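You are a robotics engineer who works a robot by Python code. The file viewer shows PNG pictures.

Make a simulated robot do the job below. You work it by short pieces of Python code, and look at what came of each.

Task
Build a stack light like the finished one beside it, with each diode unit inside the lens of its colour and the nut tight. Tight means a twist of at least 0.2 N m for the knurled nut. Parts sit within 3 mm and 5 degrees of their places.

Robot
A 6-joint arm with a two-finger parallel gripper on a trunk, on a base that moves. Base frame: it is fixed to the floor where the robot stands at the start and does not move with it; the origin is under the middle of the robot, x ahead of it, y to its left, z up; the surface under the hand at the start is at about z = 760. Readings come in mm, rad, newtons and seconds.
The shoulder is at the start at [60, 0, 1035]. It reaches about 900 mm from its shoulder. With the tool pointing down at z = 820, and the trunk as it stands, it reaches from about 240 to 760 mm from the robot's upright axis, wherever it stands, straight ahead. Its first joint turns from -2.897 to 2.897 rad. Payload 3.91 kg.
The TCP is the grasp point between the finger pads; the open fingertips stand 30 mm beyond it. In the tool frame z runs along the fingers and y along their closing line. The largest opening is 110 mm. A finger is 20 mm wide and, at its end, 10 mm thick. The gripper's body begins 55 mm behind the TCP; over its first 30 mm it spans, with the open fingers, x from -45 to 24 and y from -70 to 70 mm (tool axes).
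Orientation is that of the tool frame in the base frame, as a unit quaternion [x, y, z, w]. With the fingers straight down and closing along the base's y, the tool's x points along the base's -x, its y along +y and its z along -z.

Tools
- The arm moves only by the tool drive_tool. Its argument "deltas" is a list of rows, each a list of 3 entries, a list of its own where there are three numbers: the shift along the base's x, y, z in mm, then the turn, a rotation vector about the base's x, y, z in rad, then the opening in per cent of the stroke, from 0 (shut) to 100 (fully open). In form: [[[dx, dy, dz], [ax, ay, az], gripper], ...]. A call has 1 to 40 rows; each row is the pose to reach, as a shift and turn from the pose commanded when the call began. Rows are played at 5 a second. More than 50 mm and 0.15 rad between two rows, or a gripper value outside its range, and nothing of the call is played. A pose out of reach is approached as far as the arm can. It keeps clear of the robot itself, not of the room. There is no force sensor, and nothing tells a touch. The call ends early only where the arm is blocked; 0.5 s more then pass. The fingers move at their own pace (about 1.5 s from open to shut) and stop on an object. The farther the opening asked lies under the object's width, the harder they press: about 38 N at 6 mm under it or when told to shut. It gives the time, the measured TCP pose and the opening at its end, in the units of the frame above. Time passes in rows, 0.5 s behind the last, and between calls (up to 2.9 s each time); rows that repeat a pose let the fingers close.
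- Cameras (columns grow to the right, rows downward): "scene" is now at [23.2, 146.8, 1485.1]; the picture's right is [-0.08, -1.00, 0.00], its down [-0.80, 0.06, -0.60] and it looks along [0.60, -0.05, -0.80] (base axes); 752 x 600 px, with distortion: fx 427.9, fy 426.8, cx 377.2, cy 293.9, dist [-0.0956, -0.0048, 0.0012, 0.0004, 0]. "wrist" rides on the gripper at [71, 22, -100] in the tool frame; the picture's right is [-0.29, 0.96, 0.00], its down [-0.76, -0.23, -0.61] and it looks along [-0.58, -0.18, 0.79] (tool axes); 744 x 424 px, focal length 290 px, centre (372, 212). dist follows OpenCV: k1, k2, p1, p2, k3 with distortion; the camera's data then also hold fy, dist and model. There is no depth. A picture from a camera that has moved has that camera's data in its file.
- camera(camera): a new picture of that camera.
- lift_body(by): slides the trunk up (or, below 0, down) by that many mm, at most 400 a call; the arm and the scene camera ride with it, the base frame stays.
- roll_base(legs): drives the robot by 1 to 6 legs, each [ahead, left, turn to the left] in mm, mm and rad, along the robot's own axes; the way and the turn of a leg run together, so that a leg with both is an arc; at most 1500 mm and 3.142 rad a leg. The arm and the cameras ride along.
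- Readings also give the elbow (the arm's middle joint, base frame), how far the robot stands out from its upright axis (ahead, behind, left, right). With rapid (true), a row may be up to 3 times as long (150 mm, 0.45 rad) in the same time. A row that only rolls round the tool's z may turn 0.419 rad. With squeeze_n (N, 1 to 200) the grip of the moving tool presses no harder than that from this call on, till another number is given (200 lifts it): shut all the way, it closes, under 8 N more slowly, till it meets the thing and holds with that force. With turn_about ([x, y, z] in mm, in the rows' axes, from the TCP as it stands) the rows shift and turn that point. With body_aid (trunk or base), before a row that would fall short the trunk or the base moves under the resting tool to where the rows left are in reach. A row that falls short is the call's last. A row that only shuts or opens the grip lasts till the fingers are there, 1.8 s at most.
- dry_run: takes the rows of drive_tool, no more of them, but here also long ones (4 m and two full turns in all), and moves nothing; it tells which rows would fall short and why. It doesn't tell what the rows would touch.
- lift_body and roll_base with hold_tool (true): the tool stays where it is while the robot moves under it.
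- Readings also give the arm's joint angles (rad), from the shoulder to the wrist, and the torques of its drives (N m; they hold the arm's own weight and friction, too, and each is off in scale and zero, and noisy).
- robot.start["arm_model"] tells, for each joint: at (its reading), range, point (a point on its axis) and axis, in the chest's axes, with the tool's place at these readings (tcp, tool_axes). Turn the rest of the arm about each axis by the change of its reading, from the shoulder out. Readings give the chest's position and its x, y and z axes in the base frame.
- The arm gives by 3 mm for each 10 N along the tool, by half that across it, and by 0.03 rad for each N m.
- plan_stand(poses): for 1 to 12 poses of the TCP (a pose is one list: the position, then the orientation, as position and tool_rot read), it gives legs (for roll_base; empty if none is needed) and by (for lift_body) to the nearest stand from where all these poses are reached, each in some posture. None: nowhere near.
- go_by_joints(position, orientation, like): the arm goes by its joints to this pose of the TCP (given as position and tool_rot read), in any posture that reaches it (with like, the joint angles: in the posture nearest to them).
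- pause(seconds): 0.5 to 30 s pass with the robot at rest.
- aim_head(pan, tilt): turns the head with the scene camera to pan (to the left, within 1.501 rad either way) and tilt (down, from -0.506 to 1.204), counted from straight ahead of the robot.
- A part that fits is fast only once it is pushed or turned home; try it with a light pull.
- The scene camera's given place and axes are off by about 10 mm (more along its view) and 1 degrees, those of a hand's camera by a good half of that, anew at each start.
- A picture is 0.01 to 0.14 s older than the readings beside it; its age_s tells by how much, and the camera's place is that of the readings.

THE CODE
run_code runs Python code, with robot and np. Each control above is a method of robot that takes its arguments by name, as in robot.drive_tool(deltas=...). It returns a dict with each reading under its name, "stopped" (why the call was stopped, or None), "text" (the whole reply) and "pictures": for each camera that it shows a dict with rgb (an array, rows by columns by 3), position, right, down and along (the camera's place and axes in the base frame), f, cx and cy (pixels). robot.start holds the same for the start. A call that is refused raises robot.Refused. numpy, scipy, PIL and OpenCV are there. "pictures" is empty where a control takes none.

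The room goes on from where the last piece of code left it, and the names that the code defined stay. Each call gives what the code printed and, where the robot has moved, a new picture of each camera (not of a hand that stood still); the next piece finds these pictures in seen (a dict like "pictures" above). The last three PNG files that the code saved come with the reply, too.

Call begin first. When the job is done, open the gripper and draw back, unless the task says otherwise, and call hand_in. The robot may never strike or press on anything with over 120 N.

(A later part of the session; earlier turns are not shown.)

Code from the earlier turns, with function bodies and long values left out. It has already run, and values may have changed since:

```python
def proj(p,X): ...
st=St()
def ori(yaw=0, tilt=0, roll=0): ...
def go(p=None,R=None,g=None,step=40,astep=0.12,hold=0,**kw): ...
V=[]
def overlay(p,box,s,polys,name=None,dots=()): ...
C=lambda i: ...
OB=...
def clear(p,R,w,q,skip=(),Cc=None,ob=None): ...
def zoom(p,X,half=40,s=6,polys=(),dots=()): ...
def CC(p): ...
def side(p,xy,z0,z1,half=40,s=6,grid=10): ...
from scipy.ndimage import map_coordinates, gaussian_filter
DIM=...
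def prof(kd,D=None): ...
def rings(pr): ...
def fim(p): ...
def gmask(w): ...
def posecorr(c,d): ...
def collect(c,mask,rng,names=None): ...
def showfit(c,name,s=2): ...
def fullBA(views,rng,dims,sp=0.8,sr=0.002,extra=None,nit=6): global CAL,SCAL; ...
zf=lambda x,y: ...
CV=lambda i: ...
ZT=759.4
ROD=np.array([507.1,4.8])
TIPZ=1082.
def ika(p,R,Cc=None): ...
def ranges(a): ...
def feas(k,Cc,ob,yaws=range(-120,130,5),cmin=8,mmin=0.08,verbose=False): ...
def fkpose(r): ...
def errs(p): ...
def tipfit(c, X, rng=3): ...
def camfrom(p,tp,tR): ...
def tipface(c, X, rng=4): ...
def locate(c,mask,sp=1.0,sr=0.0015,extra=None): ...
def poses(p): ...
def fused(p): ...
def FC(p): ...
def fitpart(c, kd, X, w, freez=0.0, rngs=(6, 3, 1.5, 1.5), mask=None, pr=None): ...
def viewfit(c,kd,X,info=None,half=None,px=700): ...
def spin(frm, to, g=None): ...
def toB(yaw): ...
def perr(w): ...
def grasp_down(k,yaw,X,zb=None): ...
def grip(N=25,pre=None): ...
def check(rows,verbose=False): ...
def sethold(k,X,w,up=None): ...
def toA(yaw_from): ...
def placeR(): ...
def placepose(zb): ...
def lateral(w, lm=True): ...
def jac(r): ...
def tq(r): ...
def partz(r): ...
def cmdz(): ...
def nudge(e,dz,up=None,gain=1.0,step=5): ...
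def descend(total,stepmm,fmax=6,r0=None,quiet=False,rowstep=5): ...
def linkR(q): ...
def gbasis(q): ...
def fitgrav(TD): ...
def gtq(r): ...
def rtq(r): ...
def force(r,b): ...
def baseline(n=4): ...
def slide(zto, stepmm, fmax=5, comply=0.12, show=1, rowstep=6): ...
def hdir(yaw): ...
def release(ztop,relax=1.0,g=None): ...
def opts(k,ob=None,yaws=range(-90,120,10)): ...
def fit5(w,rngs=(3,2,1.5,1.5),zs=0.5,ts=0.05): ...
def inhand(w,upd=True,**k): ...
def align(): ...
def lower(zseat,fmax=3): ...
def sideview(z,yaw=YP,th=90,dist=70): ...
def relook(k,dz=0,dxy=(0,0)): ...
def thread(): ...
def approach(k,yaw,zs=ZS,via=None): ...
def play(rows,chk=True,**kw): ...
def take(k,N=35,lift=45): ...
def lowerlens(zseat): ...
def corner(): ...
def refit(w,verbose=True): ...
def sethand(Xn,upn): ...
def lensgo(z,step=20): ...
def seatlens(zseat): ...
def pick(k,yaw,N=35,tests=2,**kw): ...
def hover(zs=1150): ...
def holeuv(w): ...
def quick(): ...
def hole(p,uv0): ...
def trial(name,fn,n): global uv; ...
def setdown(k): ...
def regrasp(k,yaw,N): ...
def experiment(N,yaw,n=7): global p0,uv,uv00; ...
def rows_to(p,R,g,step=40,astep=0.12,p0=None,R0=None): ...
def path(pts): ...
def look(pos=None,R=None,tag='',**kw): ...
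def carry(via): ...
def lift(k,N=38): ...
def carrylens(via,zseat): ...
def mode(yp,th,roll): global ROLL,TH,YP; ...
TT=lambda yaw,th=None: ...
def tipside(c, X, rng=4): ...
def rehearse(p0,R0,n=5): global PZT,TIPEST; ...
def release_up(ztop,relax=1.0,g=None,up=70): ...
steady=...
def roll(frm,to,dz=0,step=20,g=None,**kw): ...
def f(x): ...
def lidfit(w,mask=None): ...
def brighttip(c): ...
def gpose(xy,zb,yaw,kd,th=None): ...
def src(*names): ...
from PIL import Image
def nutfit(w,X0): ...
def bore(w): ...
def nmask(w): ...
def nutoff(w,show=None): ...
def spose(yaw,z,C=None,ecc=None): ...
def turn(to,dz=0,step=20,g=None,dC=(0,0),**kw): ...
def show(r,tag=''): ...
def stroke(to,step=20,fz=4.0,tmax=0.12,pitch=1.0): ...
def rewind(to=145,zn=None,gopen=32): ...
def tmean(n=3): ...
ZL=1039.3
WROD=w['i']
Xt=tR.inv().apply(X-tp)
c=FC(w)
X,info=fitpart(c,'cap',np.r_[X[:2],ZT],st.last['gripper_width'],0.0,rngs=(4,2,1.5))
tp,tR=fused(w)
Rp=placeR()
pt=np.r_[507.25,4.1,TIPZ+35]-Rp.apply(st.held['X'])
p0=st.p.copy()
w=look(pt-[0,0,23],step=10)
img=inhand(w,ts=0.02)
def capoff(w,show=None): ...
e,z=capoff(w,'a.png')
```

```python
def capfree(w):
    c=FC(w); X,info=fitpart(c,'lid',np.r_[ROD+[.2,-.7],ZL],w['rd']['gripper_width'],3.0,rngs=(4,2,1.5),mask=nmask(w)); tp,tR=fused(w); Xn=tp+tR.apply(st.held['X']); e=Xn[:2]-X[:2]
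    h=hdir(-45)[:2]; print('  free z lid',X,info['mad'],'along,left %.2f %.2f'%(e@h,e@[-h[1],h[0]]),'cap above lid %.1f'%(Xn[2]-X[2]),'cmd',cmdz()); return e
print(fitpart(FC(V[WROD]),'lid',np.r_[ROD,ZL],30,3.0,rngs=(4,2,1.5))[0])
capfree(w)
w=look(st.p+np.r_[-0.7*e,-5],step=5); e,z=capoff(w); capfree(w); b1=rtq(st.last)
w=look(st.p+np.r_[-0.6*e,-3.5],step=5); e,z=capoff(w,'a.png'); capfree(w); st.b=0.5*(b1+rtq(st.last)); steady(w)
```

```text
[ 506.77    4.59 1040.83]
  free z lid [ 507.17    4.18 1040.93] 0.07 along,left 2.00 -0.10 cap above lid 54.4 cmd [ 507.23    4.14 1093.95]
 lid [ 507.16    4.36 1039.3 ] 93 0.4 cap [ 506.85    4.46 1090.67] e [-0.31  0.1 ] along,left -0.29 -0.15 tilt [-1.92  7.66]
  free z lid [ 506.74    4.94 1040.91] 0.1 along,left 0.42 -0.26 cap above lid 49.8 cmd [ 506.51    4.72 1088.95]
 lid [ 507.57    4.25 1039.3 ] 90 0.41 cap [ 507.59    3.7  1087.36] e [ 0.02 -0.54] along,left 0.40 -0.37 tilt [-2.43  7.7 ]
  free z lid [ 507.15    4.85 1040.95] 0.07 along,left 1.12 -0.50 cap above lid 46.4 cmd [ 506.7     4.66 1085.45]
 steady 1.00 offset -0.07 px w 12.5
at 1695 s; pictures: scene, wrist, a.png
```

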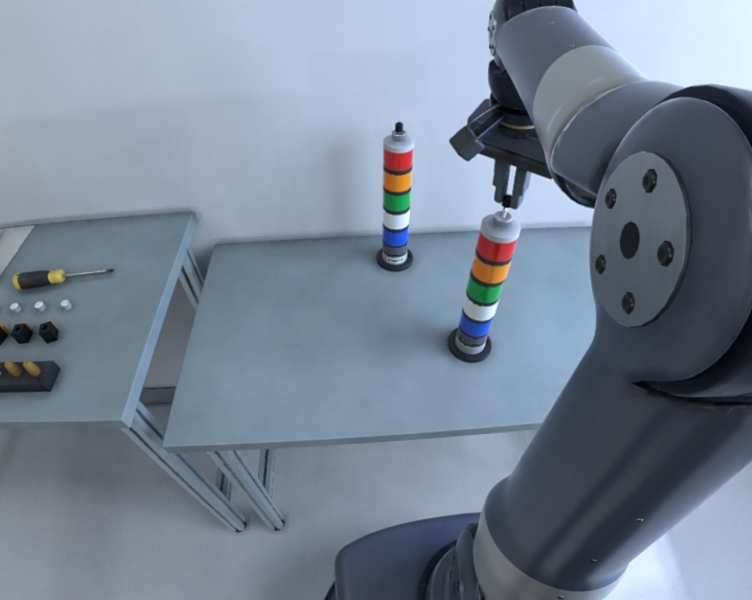

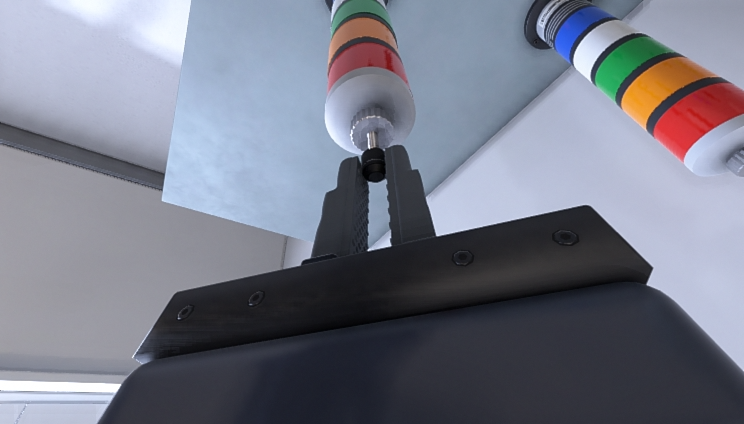

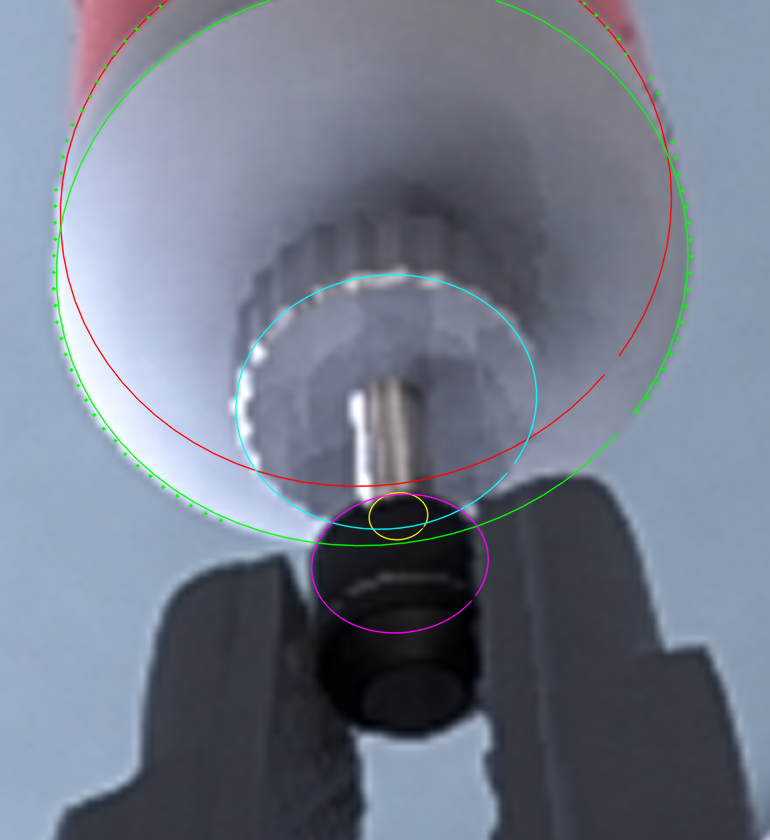

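```python
h=hdir(-45)[:2]; lf=np.array([-h[1],h[0]])
def cshow(r):
    F=force(r,st.b); pz=partz(r); print('cmd',cmdz(),'part',pz,'F along %.1f left %.1f up %.1f'%(F[:2]@h,F[:2]@lf,F[2]),'w',r['gripper_width']); return F
go(st.p+np.r_[-0.65*h+0.4*lf,-1.5],step=5)
w=look(); e,z=capoff(w); capfree(w)
for i in range(9):
    F=cshow(go(st.p+[0,0,-0.8],step=5))
    if F[2]>2.2 or np.linalg.norm(F[:2])>3.5: break
w=look(); e,z=capoff(w,'a.png'); capfree(w); steady(w); cshow(st.last)
```

```text
lid [ 507.47    3.67 1039.3 ] 90 0.42 cap [ 507.98    3.48 1086.07] e [ 0.51 -0.19] along,left 0.50 0.23 tilt [-1.63  7.2 ]
  free z lid [ 507.03    4.26 1040.97] 0.09 along,left 1.22 0.12 cap above lid 45.1 cmd [ 506.53    5.4  1083.95]
cmd [ 506.53    5.4  1083.15] part [ 507.54    4.07 1085.86] F along 0.2 left -0.2 up -0.5 w 12.5
cmd [ 506.53    5.4  1082.35] part [ 508.44    3.61 1084.01] F along -0.4 left -0.2 up 0.6 w 12.5
cmd [ 506.53    5.4  1081.55] part [ 509.08    4.   1083.47] F along -0.5 left -0.9 up 0.6 w 12.5
cmd [ 506.53    5.4  1080.75] part [ 508.19    5.14 1082.12] F along 0.1 left -0.1 up -0.3 w 12.5
cmd [ 506.53    5.4  1079.95] part [ 507.65    4.59 1081.57] F along 1.2 left -0.0 up 1.0 w 12.5
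cmd [ 506.53    5.4  1079.15] part [ 508.7     3.93 1080.22] F along -0.5 left -0.1 up 0.9 w 12.5
cmd [ 506.53    5.4  1078.35] part [ 508.6     3.98 1080.24] F along -0.2 left 0.1 up -0.0 w 12.5
cmd [ 506.53    5.4  1077.55] part [ 508.81    3.46 1079.08] F along -0.4 left -0.3 up 0.6 w 12.5
cmd [ 506.53    5.4  1076.75] part [ 508.43    3.48 1078.67] F along 0.2 left -0.0 up 0.0 w 12.5
 lid [ 507.45    3.82 1039.3 ] 85 0.33 cap [ 508.18    3.43 1078.77] e [ 0.73 -0.38] along,left 0.79 0.24 tilt [-1.63  8.26]
  free z lid [ 506.94    4.44 1041.06] 0.1 along,left 1.59 0.17 cap above lid 37.7 cmd [ 506.53    5.4  1076.75]
 steady 1.00 offset -0.05 px w 12.5
cmd [ 506.53    5.4  1076.75] part [ 508.48    3.48 1078.72] F along 0.1 left -0.2 up -0.2 w 12.5
at 1700 s; pictures: scene, wrist, a.png
```

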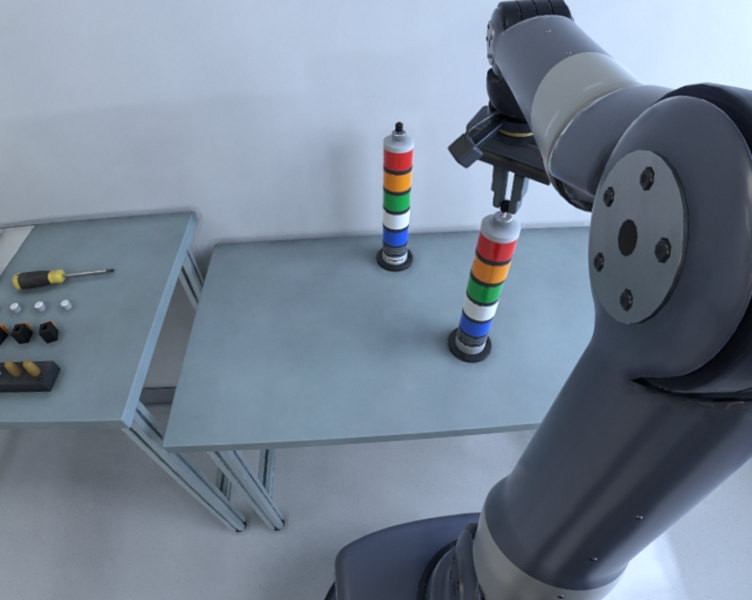

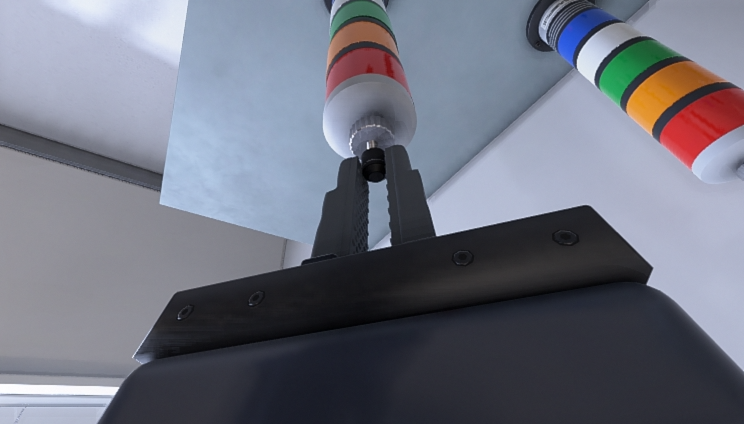

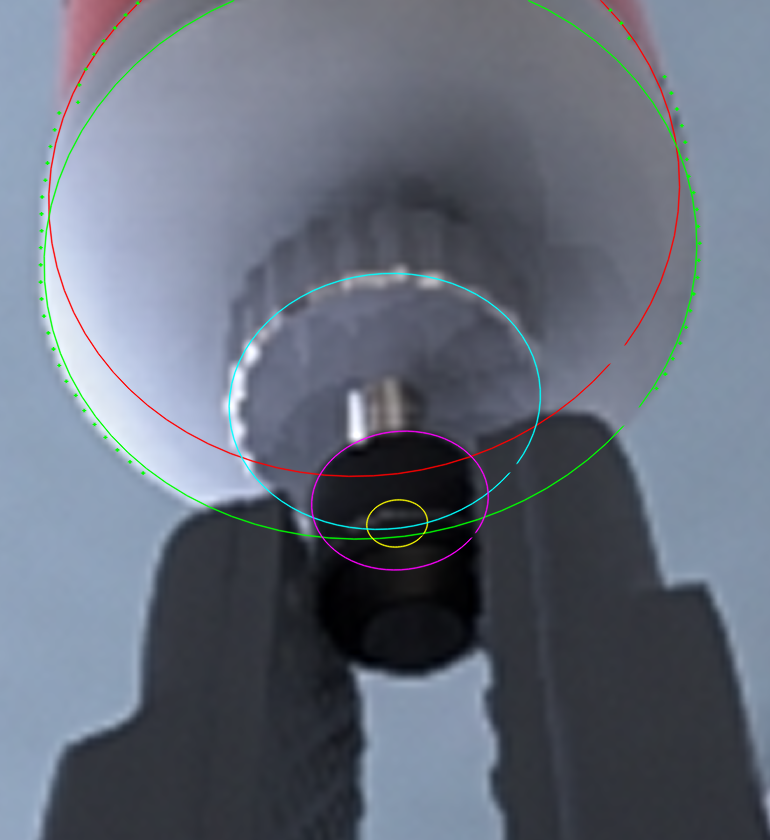

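```python
st.skip=('rod','stack','nutz'); F=force(st.last,st.b)
for i in range(14):
    d=np.clip(0.1*F[:2],-.6,.6) if np.linalg.norm(F[:2])>1.5 else np.zeros(2)
    F=cshow(go(st.p+np.r_[d,-0.7],step=5))
    if F[2]>5 or np.linalg.norm(F[:2])>8 or cmdz()[2]<1068.5: break
w=look(); e,z=capoff(w,'a.png'); capfree(w); cshow(st.last); steady(w)
```

```text
cmd [ 506.53    5.4  1076.05] part [ 507.9     4.06 1077.13] F along 0.2 left -0.0 up -0.2 w 12.5
cmd [ 506.53    5.4  1075.35] part [ 509.54    3.62 1076.93] F along -0.2 left -0.3 up 0.6 w 12.5
cmd [ 506.53    5.4  1074.65] part [ 509.54    3.62 1076.93] F along 0.0 left -0.0 up 0.3 w 12.5
cmd [ 506.53    5.4  1073.95] part [ 508.3     4.17 1076.13] F along -0.4 left 0.0 up 0.4 w 12.5
cmd [ 506.53    5.4  1073.25] part [ 509.51    4.12 1074.32] F along -0.5 left -0.7 up 0.4 w 12.5
cmd [ 506.53    5.4  1072.55] part [ 509.46    4.12 1074.32] F along -0.1 left -0.4 up 0.0 w 12.5
cmd [ 506.53    5.4  1071.85] part [ 509.19    3.32 1073.16] F along -0.0 left 0.2 up 0.8 w 12.5
cmd [ 506.53    5.4  1071.15] part [ 509.46    3.41 1073.01] F along -0.1 left -0.4 up 1.4 w 12.5
cmd [ 506.53    5.4  1070.45] part [ 509.6     3.17 1073.06] F along -0.9 left -2.4 up 4.4 w 12.5
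cmd [ 506.29    5.3  1069.75] part [ 509.35    3.06 1073.27] F along 0.1 left -2.3 up 3.1 w 12.5
cmd [ 506.13    5.13 1069.05] part [ 508.94    3.22 1073.08] F along 0.1 left -1.5 up 7.7 w 12.5
 lid [ 507.84    4.2  1039.3 ] 80 0.26 cap [ 508.68    4.06 1073.36] e [ 0.84 -0.14] along,left 0.69 0.50 tilt [-5.54 11.67]
  free z lid [ 507.42    4.72 1040.72] 0.11 along,left 1.36 0.43 cap above lid 32.6 cmd [ 506.13    5.13 1069.05]
cmd [ 506.13    5.13 1069.05] part [ 509.21    3.2  1073.08] F along 0.3 left -1.4 up 7.1 w 12.5
 steady 1.00 offset 0.02 px w 12.5
at 1706 s; pictures: scene, wrist, a.png
```

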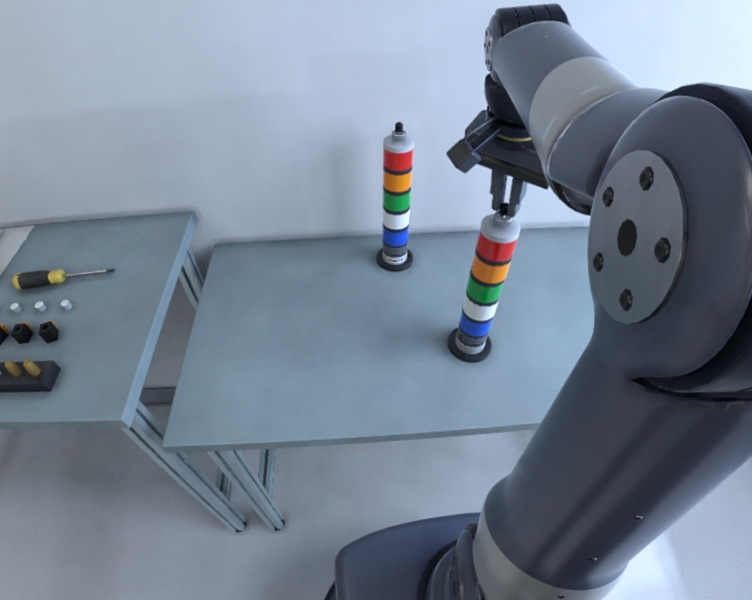

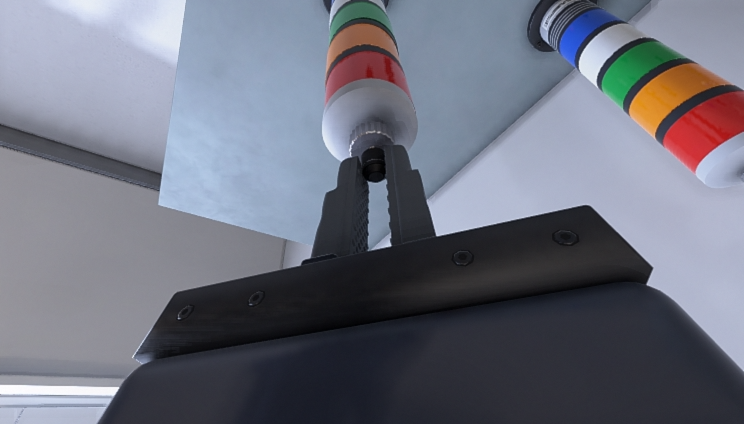

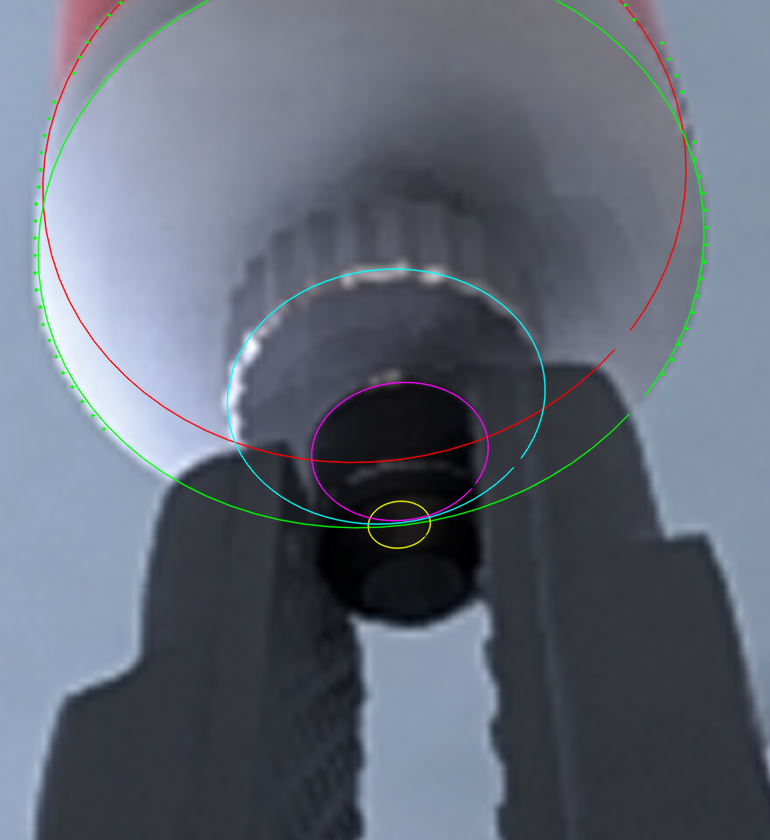

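```python
F=force(st.last,st.b)
for i in range(7):
    d=np.clip(0.08*F[:2],-.5,.5) if np.linalg.norm(F[:2])>2 else np.zeros(2)
    F=cshow(go(st.p+np.r_[d,-0.6],step=5))
    if F[2]>14 or np.linalg.norm(F[:2])>10: break
w=look(); capfree(w); cshow(st.last); steady(w)
print('pull')
go(st.p+[0,0,1071.0-cmdz()[2]],step=3); cshow(st.last)
for i in range(5):
    F=cshow(go(st.p+[0,0,0.6],step=5))
    if F[2]<-2.5: break
w=look(); e,z=capoff(w,'a.png'); capfree(w); cshow(st.last); steady(w)
```

```text
cmd [ 506.13    5.13 1068.45] part [ 509.21    3.18 1073.08] F along 0.3 left -1.5 up 7.1 w 12.5
cmd [ 506.13    5.13 1067.85] part [ 509.32    3.16 1073.17] F along 0.5 left -1.1 up 9.6 w 12.5
cmd [ 506.13    5.13 1067.25] part [ 509.29    3.25 1073.25] F along 2.7 left 0.8 up 11.6 w 12.5
cmd [ 506.33    5.02 1066.65] part [ 509.2     3.33 1073.2 ] F along 2.8 left 0.4 up 11.4 w 12.5
cmd [ 506.51    4.88 1066.05] part [ 509.17    3.18 1073.25] F along 3.2 left 0.9 up 13.7 w 12.5
cmd [ 506.75    4.75 1065.45] part [ 509.46    3.3  1072.83] F along -0.3 left 0.6 up 15.5 w 12.5
  free z lid [ 507.74    4.84 1040.11] 0.09 along,left 1.18 0.43 cap above lid 32.7 cmd [ 506.75    4.75 1065.45]
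cmd [ 506.75    4.75 1065.45] part [ 509.69    3.62 1072.68] F along -0.1 left 0.7 up 15.3 w 12.5
 steady 1.00 offset -0.05 px w 12.5
pull
cmd [ 506.75    4.75 1071.  ] part [ 509.41    3.26 1072.93] F along -2.3 left -3.1 up 2.1 w 12.5
cmd [ 506.75    4.75 1071.6 ] part [ 509.08    3.1  1072.8 ] F along -2.4 left -4.2 up 0.8 w 12.5
cmd [ 506.75    4.75 1072.2 ] part [ 509.5     3.27 1073.03] F along -2.4 left -3.1 up -1.9 w 12.5
cmd [ 506.75    4.75 1072.8 ] part [ 509.25    3.21 1073.01] F along -2.6 left -3.3 up -1.2 w 12.5
cmd [ 506.75    4.75 1073.4 ] part [ 509.25    3.16 1073.01] F along -2.6 left -3.5 up -1.1 w 12.5
cmd [ 506.75    4.75 1074.  ] part [ 509.15    3.2  1073.92] F along -0.4 left -1.5 up -4.0 w 12.5
 lid [ 507.99    3.82 1039.3 ] 80 0.28 cap [ 508.48    3.6  1073.97] e [ 0.49 -0.22] along,left 0.50 0.19 tilt [3.77 3.61]
  free z lid [ 507.56    4.36 1040.81] 0.1 along,left 1.19 0.11 cap above lid 33.2 cmd [ 506.75    4.75 1074.  ]
cmd [ 506.75    4.75 1074.  ] part [ 509.32    2.96 1073.9 ] F along -1.6 left -2.5 up -4.4 w 12.5
 steady 1.00 offset 0.43 px w 12.5
at 1712 s; pictures: scene, wrist, a.png
```

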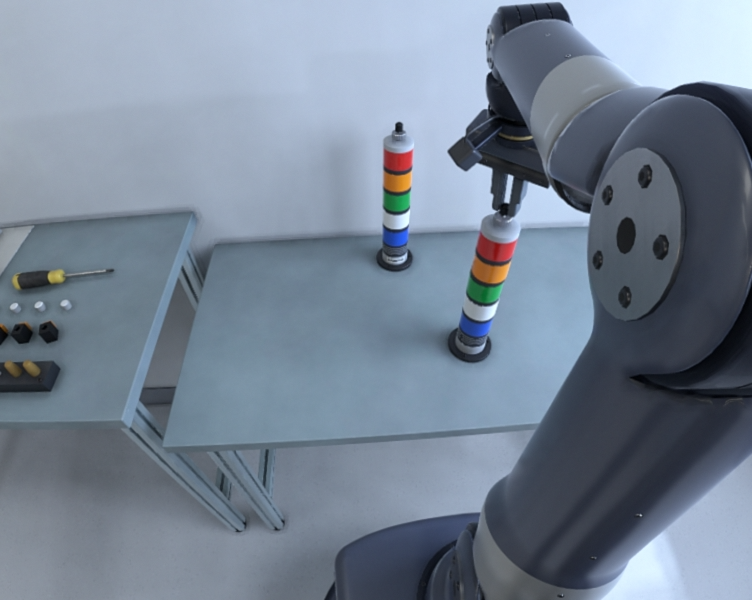

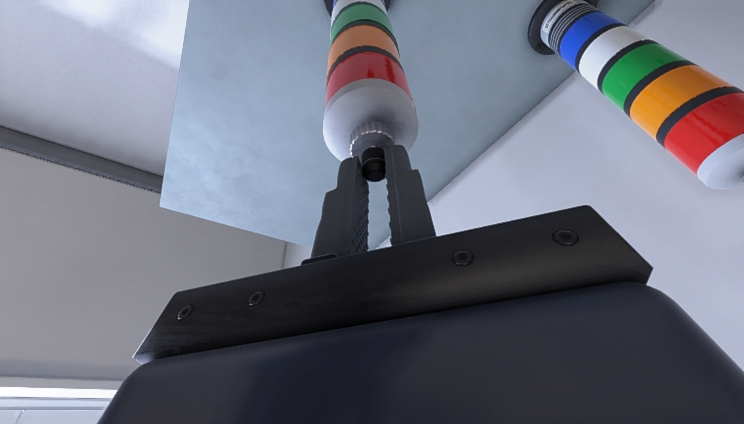

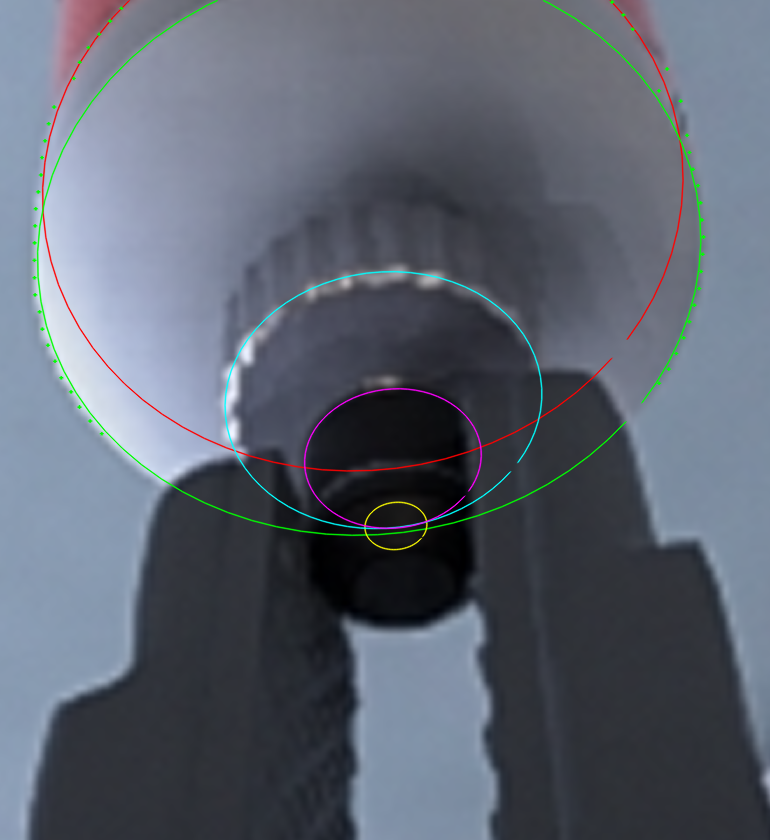

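```python
cshow(go(st.p+np.r_[-0.15*h-0.25*lf,1069.3-cmdz()[2]],step=3))
cshow(go(st.p+[0,0,1071.3-cmdz()[2]],step=3))
st.held=None
go(g=(st.last['gripper_width']+3.5)/1.1); go(g=30)
go(st.p+[0,0,14],step=7); w=look(st.p+[0,0,40],step=20); st.skip=(); st.chkheld=True
OB['rod']=(*ROD,7,1090)
Image.fromarray(zoom(w,np.r_[ROD,1065],50,8)).save('a.png')
```

```text
cmd [ 506.46    4.68 1069.3 ] part [ 509.48    3.37 1074.21] F along -1.3 left -2.5 up 5.6 w 12.5
cmd [ 506.46    4.68 1071.3 ] part [ 509.33    3.44 1073.96] F along -1.0 left -2.5 up 1.8 w 12.5
at 1717 s; pictures: scene, wrist, a.png
```

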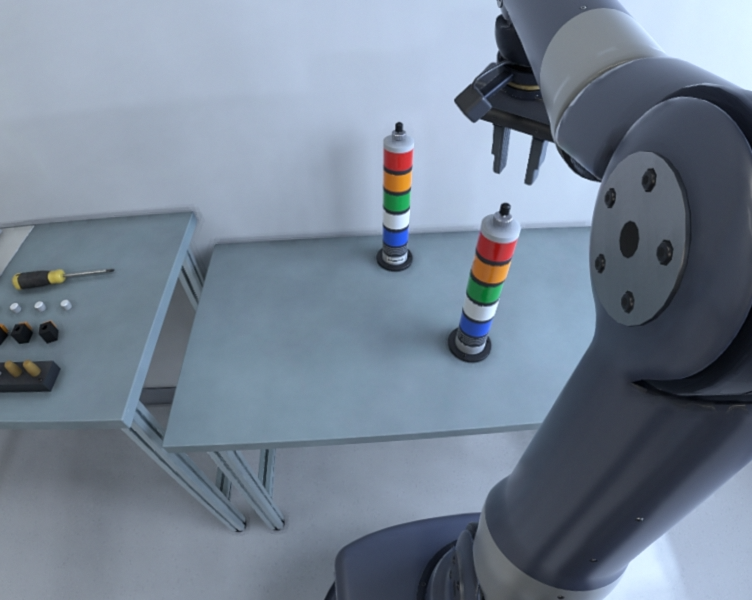

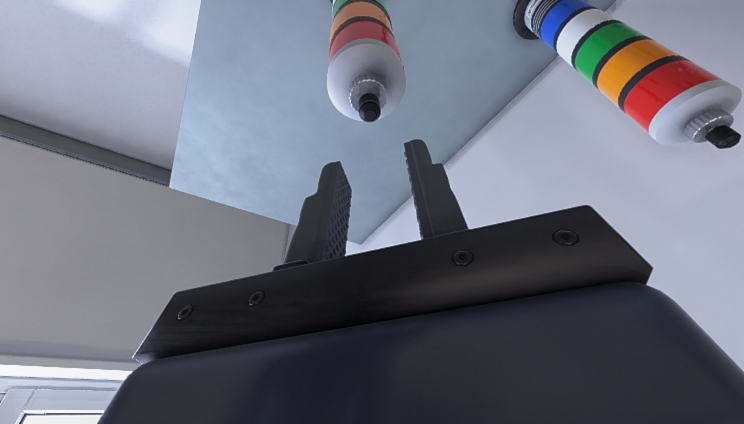

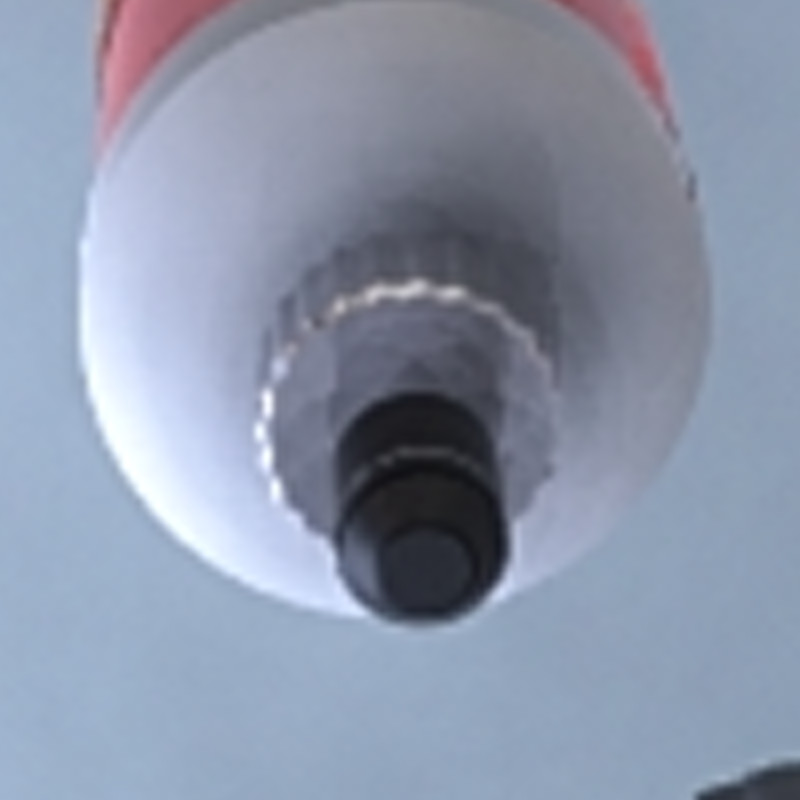

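```python
go([460,-40,1170],ori(-45)); spin(-45,-130); mode(50,55,180)
go([440,-60,1160],TT(50,55),step=25)
go(np.r_[ROD,1110]-hdir(50)*120,TT(50,90),step=25)
go(np.r_[ROD,1040]-hdir(50)*90,TT(50,100),step=25)
w3=sideview(1052,th=105,dist=70); print(CC(w3)['position'])
T=[side(w3,ROD,1000,1095,36,6.0),side(w3,(764.6,106),1000,1095,36,6.0),side(V[34],(764.6,106),1000,1095,36,6.0)]
Image.fromarray(np.hstack(T)).save('a.png')
```

```text
[ 397.47 -154.64 1070.28]
at 1727 s; pictures: scene, wrist, a.png
```

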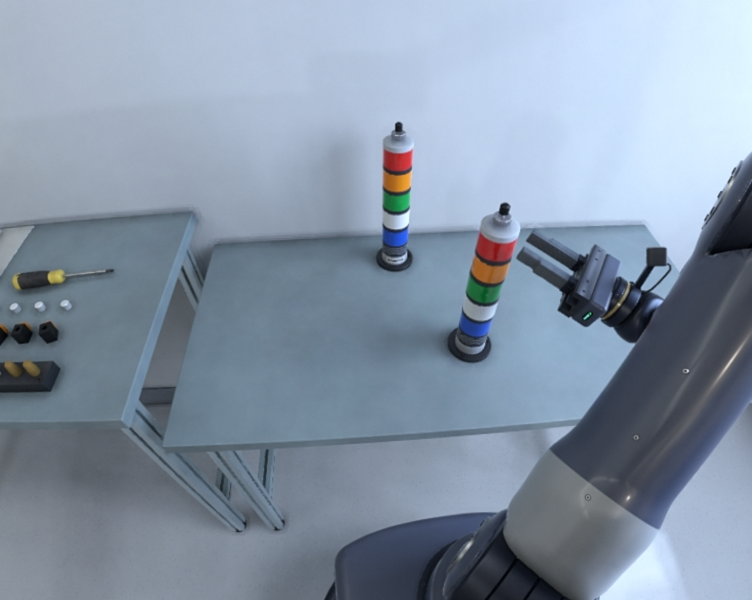

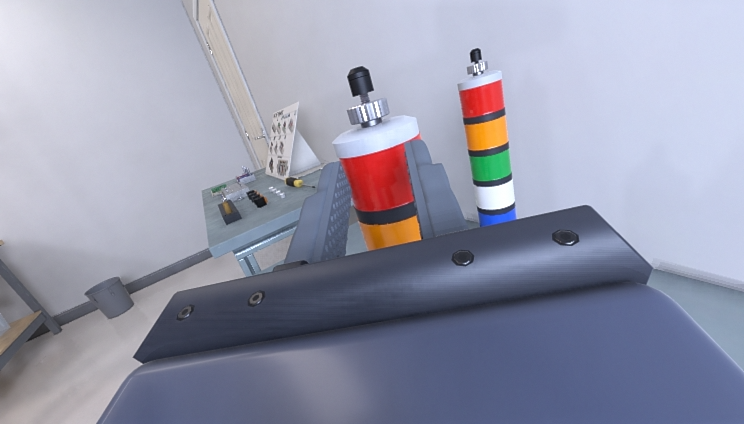

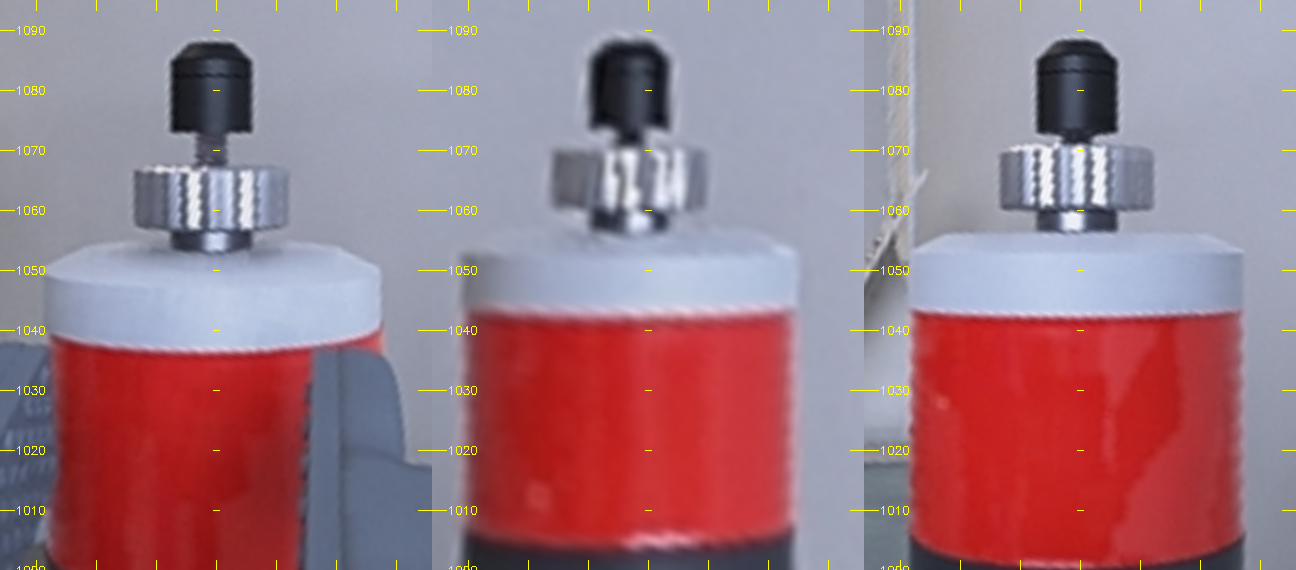

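```python
REF=np.array([764.6,106.0])
def sv(xy,z,yaw,th=105,dist=70,tag='m'):
    return look(np.r_[xy,z-25]-hdir(yaw)*dist,TT(yaw,th),tag,step=25)
MV=[w3['i']]
for dz,dy in ((-4,0),(3,2),(-1,-2),(4,0),(-3,2),(1,-1)):
    MV.append(sv(ROD,1050+dz,50+dy)['i'])
# dry check of the way to the sample
for yaw in (55,65,75,85):
    p=np.r_[REF,1025]-hdir(yaw)*70; R=TT(yaw,105); sol=[(q,m) for q,m in ika(p,R)]
    q=min(sol,key=lambda s:np.abs(s[0]-st.last['joint angles']).max()); print(yaw,q,clear(p,R,33,q[0])[:3])
print(st.last['joint angles'])
```

```text
55 (array([0.4 , 1.08, 0.  , 1.08, 1.9 , 1.55, 0.95]), np.float64(0.4588085539621487)) [(-8.5, 'stack', 'arm8'), (5.9, 'nutz', 'arm8'), (7.3, 'rod', 'arm16')]
65 (array([0.41, 1.2 , 0.  , 0.83, 1.82, 1.66, 1.12]), np.float64(0.3438684549955555)) [(-20.7, 'stack', 'arm16'), (-8.6, 'nutz', 'arm16'), (-2.7, 'rod', 'arm16')]
75 (array([0.4 , 1.35, 0.  , 0.5 , 1.79, 1.78, 1.33]), np.float64(0.22844495225125794)) [(-25.6, 'stack', 'arm16'), (-10.6, 'nutz', 'arm16'), (-4.6, 'rod', 'arm16')]
Traceback (most recent call last):
  File "code129", line 10, in <module>
    q=min(sol,key=lambda s:np.abs(s[0]-st.last['joint angles']).max()); print(yaw,q,clear(p,R,33,q[0])[:3])
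ValueError: min() iterable argument is empty
at 1737 s; pictures: scene, wrist
```

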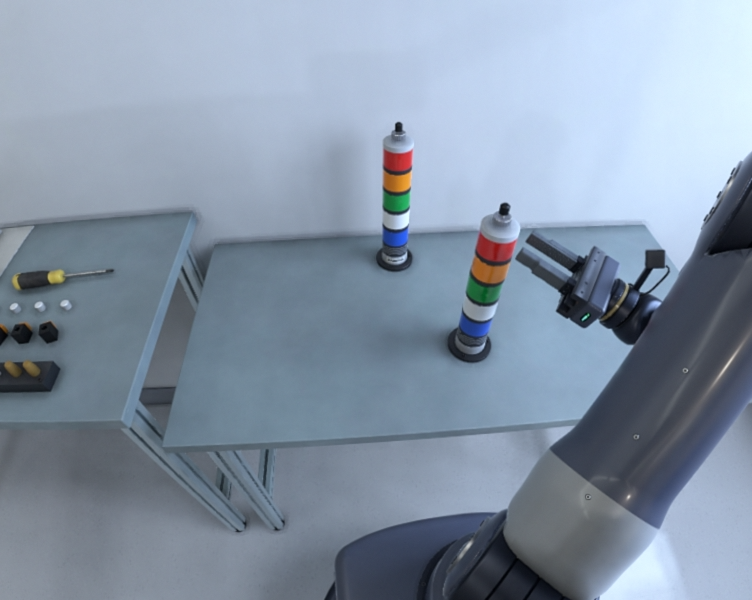

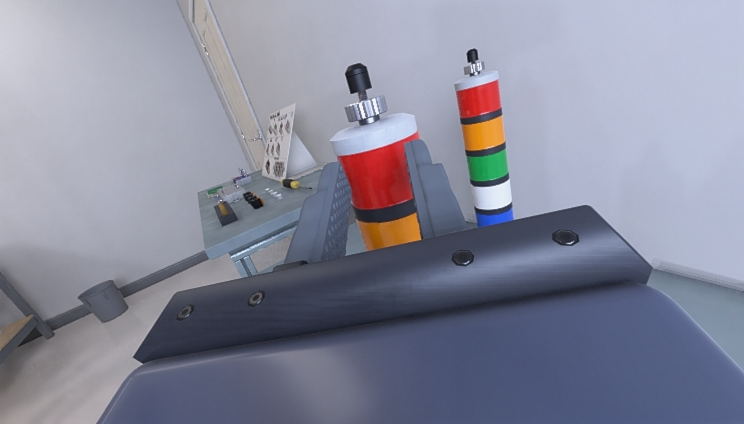

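```python
def ringz(p,xy,R,z0,front=True,span=50,rng=2.0,cam=None,kind_='lum'):
    c=cam or FC(p); d=c['position'][:2]-xy; a0=np.arctan2(d[1],d[0])+(0 if front else np.pi)
    a=a0+np.radians(np.linspace(-span,span,31)); zs=np.arange(-rng-1.0,rng+1.0,0.05)
    X=np.stack([np.broadcast_to(xy[0]+R*np.cos(a)[:,None],(31,len(zs))),np.broadcast_to(xy[1]+R*np.sin(a)[:,None],(31,len(zs))),np.broadcast_to(z0+zs[None],(31,len(zs)))],-1)
    uv=proj(c,X.reshape(-1,3)); im=p['rgb'].astype(np.float32)
    P=np.stack([map_coordinates(im[...,k],[uv[:,1],uv[:,0]],order=3,mode='nearest') for k in range(3)],-1).reshape(31,len(zs),3)
    Dd=np.linalg.norm(P[:,10:]-P[:,:-10],axis=2); G=(Dd**2).mean(0); z2=zs[5:-5]; j=G.argmax(); m=np.abs(z2-z2[j])<0.9
    wv=np.maximum(G-0.4*G[j],0)*m; return z0+(wv*z2).sum()/wv.sum()
def axisfit(p,xy):
    # lateral place of the axis from the cap's flanks
    c=FC(p); d=xy-c['position'][:2]; d/=np.linalg.norm(d); e=np.array([d[1],-d[0]]); us=np.arange(-12,12,0.05)
    X=np.array([[*(xy+u*e),z] for z in np.arange(1076,1082,0.5) for u in us]); uv=proj(c,X); g=p['rgb'].astype(np.float32).mean(2)
    P=map_coordinates(g,[uv[:,1],uv[:,0]],order=3).reshape(-1,len(us)).mean(0); dk=P<(P[:20].mean()+P.min()+15)/2
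    l,r=us[dk][0],us[dk][-1]; return xy+e*(l+r)/2,r-l
def tops(p,xy,dn):
    xy,wd=axisfit(p,np.array(xy)); zc=FC(p)['position'][2]
    o=[ringz(p,xy,4.0,1087.8,zc<1087.8,35),ringz(p,xy,6.8,1073.2,zc<1073.2 and False or zc>1073.2,0) if False else 0]
    capb=np.mean([ringz_at(p,xy,6.8,1073.2,s,zc>1073.2) for s in(-1,1)])
    nt=np.mean([ringz_at(p,xy,12.3,1070-dn,s,zc<1070-dn) for s in(-1,1)])
    nb=np.mean([ringz_at(p,xy,12.3,1060.3-dn,s,zc>1060.3-dn,48,66) for s in(-1,1)])
    lr=ringz(p,xy,27.6,1042.8-dn*0.85,True,30)
    return np.array([o[0],capb,nt,nb,lr,wd,zc,np.linalg.norm(FC(p)['position'][:2]-xy)])
def ringz_at(p,xy,R,z0,s,front,a1=38,a2=58,rng=1.3):
    c=FC(p); d=c['position'][:2]-xy; a0=np.arctan2(d[1],d[0])+(0 if front else np.pi)
    a=a0+s*np.radians(np.linspace(a1,a2,15)); zs=np.arange(-rng-.6,rng+.6,0.05); n=15
    X=np.stack([np.broadcast_to(xy[0]+R*np.cos(a)[:,None],(n,len(zs))),np.broadcast_to(xy[1]+R*np.sin(a)[:,None],(n,len(zs))),np.broadcast_to(z0+zs[None],(n,len(zs)))],-1)
    uv=proj(c,X.reshape(-1,3)); im=p['rgb'].astype(np.float32).mean(2)
    P=map_coordinates(im,[uv[:,1],uv[:,0]],order=3,mode='nearest').reshape(n,len(zs))
    G=((P[:,10:]-P[:,:-10])**2).mean(0); z2=zs[5:-5]; j=G.argmax(); m=np.abs(z2-z2[j])<0.9
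    wv=np.maximum(G-0.4*G[j],0)*m; return z0+(wv*z2).sum()/wv.sum()
np.set_printoptions(linewidth=170)
print('captop capbot nuttop nutbot lid/red capwidth camz dist')
A=np.array([tops(V[i],(507.3,4.1),2.6) for i in MV]); print(A); print('mine',A.mean(0),A.std(0))
B=np.array([tops(V[i],REF,0) for i in MV]); print(B); print('sample far',B.mean(0),B.std(0))
for v in V:
    if v['cam']!='wrist': continue
    c=CC(v); d=np.linalg.norm(c['position'][:2]-REF); u=proj(c,np.r_[REF,1075])[0]
    if d<330 and abs(c['position'][2]-1070)<0.35*d and 30<u[0]<710 and 25<u[1]<190 and (np.r_[REF,1075]-c['position'])@c['along']>0: print(v['i'],tops(v,REF,0))
```

```text
captop capbot nuttop nutbot lid/red capwidth camz dist
[[1088.4  1073.84 1067.13 1058.18 1042.12   13.35 1071.3   192.82]
 [1088.16 1073.57 1067.21 1057.94 1041.9    13.35 1063.89  192.52]
 [1089.35 1074.64 1068.01 1059.09 1042.97   13.4  1071.48  192.79]
 [1088.62 1074.01 1067.68 1058.42 1042.34   13.35 1067.4   192.48]
 [1089.02 1074.41 1067.53 1058.72 1042.64   13.4  1073.09  192.8 ]
 [1088.42 1073.86 1067.48 1058.18 1042.11   13.35 1065.23  193.17]
 [1089.34 1074.65 1068.22 1059.08 1042.96   13.4  1069.6   192.65]]
mine [1088.76 1074.14 1067.61 1058.52 1042.43   13.37 1068.85  192.75] [0.44 0.4  0.37 0.42 0.4  0.02 3.19 0.21]
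[[1088.7  1074.36 1070.71 1061.02 1044.66   12.95 1071.3   449.59]
 [1088.02 1073.81 1070.05 1060.25 1044.06   12.95 1063.89  449.06]
 [1089.55 1074.7  1071.25 1061.71 1045.27   13.05 1071.48  447.23]
 [1088.67 1074.26 1070.44 1060.94 1044.6    13.   1067.4   451.07]
 [1089.01 1074.5  1070.8  1061.24 1044.96   12.9  1073.09  449.19]
 [1088.41 1074.21 1070.37 1060.55 1044.44   12.9  1065.23  446.72]
 [1089.52 1074.69 1071.19 1061.64 1045.25   13.   1069.6   449.85]]
sample far [1088.84 1074.36 1070.69 1061.05 1044.75   12.96 1068.85  448.96] [0.52 0.29 0.4  0.49 0.41 0.05 3.19 1.4 ]
34 [1089.32 1074.68 1071.18 1061.79 1045.41   13.35 1055.17  187.07]
at 1737 s; pictures: none, as the robot has not moved
```

```python
LV=[]
for z in (1010,965,920,880):
    for dy in (0,2):
        LV.append(sv(ROD,z-18+dy,50+dy,th=105 if z>900 else 95,dist=80)['i'])
T=[]
for i in LV[::2]:
    zc=FC(V[i])['position'][2]; print(i,zc)
    T.append(np.vstack([side(V[i],ROD,zc-75,zc+30,34,4.0),side(V[i],REF,zc-75,zc+30,34,4.0)]))
Image.fromarray(np.hstack(T)).save('a.png')
```

```text
Traceback (most recent call last):
  File "code78", line 18, in look
    if pos is not None or R is not None: go(pos,R,**kw)
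                                         ~~^^^^^^^^^^^^
  File "code3", line 32, in go
    return play(rows,**kw)
  File "code57", line 6, in play
    if chk: check(rows)
            ~~~~~^^^^^^
  File "code34", line 14, in check
    if c[0]<st.minclr: raise RuntimeError(f'clearance {c} at {p}')
                       ^^^^^^^^^^^^^^^^^^^^^^^^^^^^^^^^^^^^^^^^^^^
RuntimeError: clearance (4.7, 'table', 'arm3') at [455.68 -56.48 837.  ]
at 1747 s; pictures: scene, wrist
```

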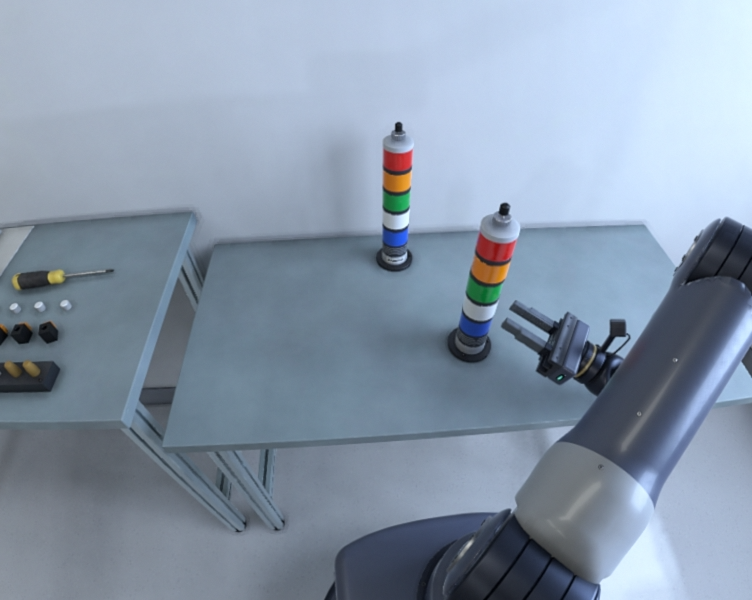

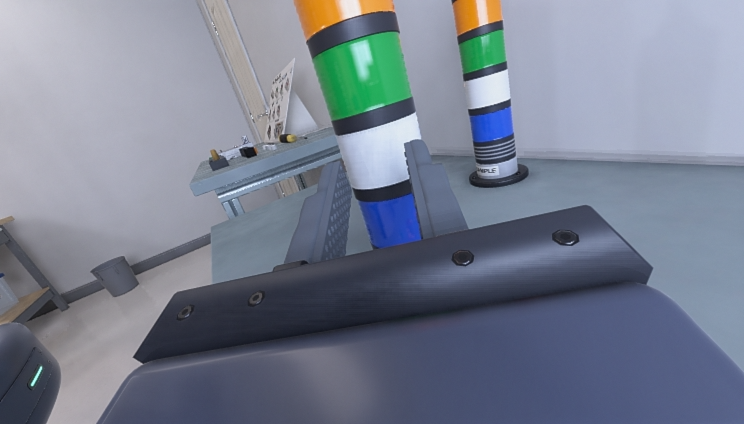

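```python
for dy in (0,2): LV.append(sv(ROD,905+dy,50+dy,th=90,dist=140)['i'])
def bounds(p,xy,z0,z1):
    c=FC(p); d=c['position'][:2]-xy; a0=np.arctan2(d[1],d[0]); a=a0+np.radians(np.linspace(-20,20,25)); zs=np.arange(z0,z1,0.1); n=25
    X=np.stack([np.broadcast_to(xy[0]+27.6*np.cos(a)[:,None],(n,len(zs))),np.broadcast_to(xy[1]+27.6*np.sin(a)[:,None],(n,len(zs))),np.broadcast_to(zs[None],(n,len(zs)))],-1)
    uv=proj(c,X.reshape(-1,3)); im=p['rgb'].astype(np.float32); mk=gmask(p['rd']['gripper_width'])
    ok=(uv[:,1]>4)&(uv[:,1]<420)&(uv[:,0]>4)&(uv[:,0]<740); ok[ok]&=mk[uv[ok,1].round().astype(int),uv[ok,0].round().astype(int)]==0
    P=np.stack([map_coordinates(im[...,k],[uv[:,1],uv[:,0]],order=3,mode='nearest') for k in range(3)],-1).reshape(n,len(zs),3).mean(0); ok=ok.reshape(n,-1).all(0)
    return zs,P,ok
def edgeat(zs,P,ok,z,r=3.5):
    G=np.r_[np.zeros(4),((P[8:]-P[:-8])**2).sum(1),np.zeros(4)]; m=np.abs(zs-z)<r
    if not ok[np.abs(zs-z)<r+1].all(): return np.nan
    j=np.argmax(G*m); wv=np.maximum(G-0.35*G[j],0)*(np.abs(zs-zs[j])<1.8); return (wv*zs).sum()/wv.sum()
ZB=[]
for k in range(5): ZB+=[1044.7-45.0*k,1044.7-45.0*k-35.6]
print(np.round(ZB,1))
RES={}
for i in MV[:3]+LV:
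    p=V[i]; zc=FC(p)['position'][2]
    m=bounds(p,np.array([507.3,4.1]),800,1055); s=bounds(p,REF,800,1055)
    a=np.array([edgeat(*m,z-1.2) for z in ZB]); b=np.array([edgeat(*s,z) for z in ZB]); RES[i]=(zc,a,b)
    print(i,'zc %.0f'%zc,'\n  mine  ',np.round(a,1),'\n  sample',np.round(b,1),'\n  diff  ',np.round(b-a,1))
```

```text
[1044.7 1009.1  999.7  964.1  954.7  919.1  909.7  874.1  864.7  829.1]
335 zc 1071 
  mine   [1042.1    nan    nan    nan    nan    nan    nan    nan    nan    nan] 
  sample [1044.7 1008.8  999.1  962.7  953.1  916.7  907.5  870.7    nan    nan] 
  diff   [2.6 nan nan nan nan nan nan nan nan nan]
336 zc 1064 
  mine   [1041.9 1006.2    nan    nan    nan    nan    nan    nan    nan    nan] 
  sample [1044.1 1008.2  998.4  962.1  952.4  916.   906.8  870.   860.6    nan] 
  diff   [2.2 2.  nan nan nan nan nan nan nan nan]
337 zc 1071 
  mine   [1042.9    nan    nan    nan    nan    nan    nan    nan    nan    nan] 
  sample [1045.5 1009.7  999.9  963.5  953.9  917.4  908.2  871.3    nan    nan] 
  diff   [2.6 nan nan nan nan nan nan nan nan nan]
342 zc 1010 
  mine   [1042.6 1006.8  997.2    nan    nan    nan    nan    nan    nan    nan] 
  sample [1044.9 1008.9  999.1  962.7  953.   916.6  907.2  870.5  861.   824.7] 
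  diff   [2.3 2.1 1.9 nan nan nan nan nan nan nan]
343 zc 1012 
  mine   [1042.3 1006.5  996.9  960.7    nan    nan    nan    nan    nan    nan] 
  sample [1044.8 1008.9  999.   962.7  953.   916.6  907.2  870.6  860.9  824.7] 
  diff   [2.4 2.3 2.1 2.  nan nan nan nan nan nan]
344 zc 964 
  mine   [  nan   nan 996.8 960.8 951.1   nan   nan   nan   nan   nan] 
  sample [   nan 1008.9  998.8  962.7  952.8  916.7  907.2  870.5  860.8  824.7] 
  diff   [nan nan 2.  1.9 1.7 nan nan nan nan nan]
345 zc 967 
  mine   [  nan   nan 996.5 960.5 950.8   nan   nan   nan   nan   nan] 
  sample [   nan 1008.5  998.3  962.2  952.4  916.2  906.7  870.1  860.4  824.9] 
  diff   [nan nan 1.9 1.8 1.6 nan nan nan nan nan]
346 zc 920 
  mine   [  nan   nan   nan   nan 950.7 914.8 905.3   nan   nan   nan] 
  sample [  nan   nan   nan 962.1 951.9 916.2 906.5 870.  860.4 824.8] 
  diff   [nan nan nan nan 1.2 1.3 1.2 nan nan nan]
347 zc 921 
  mine   [  nan   nan   nan   nan 951.  915.  905.4   nan   nan   nan] 
  sample [  nan   nan   nan 962.5 952.1 916.4 906.7 870.2 860.5 824.9] 
  diff   [nan nan nan nan 1.1 1.4 1.3 nan nan nan]
348 zc 952 
  mine   [  nan   nan   nan   nan   nan 915.  905.4 869.  859.7   nan] 
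  sample [  nan   nan   nan   nan   nan   nan   nan 870.2 860.4 825. ] 
  diff   [nan nan nan nan nan nan nan 1.2 0.8 nan]
349 zc 954 
  mine   [  nan   nan   nan   nan   nan 914.6 905.1 868.7 859.4   nan] 
  sample [  nan   nan   nan   nan   nan   nan   nan 869.6 869.3 824.5] 
  diff   [nan nan nan nan nan nan nan 0.9 9.8 nan]
at 1751 s; pictures: scene, wrist
```

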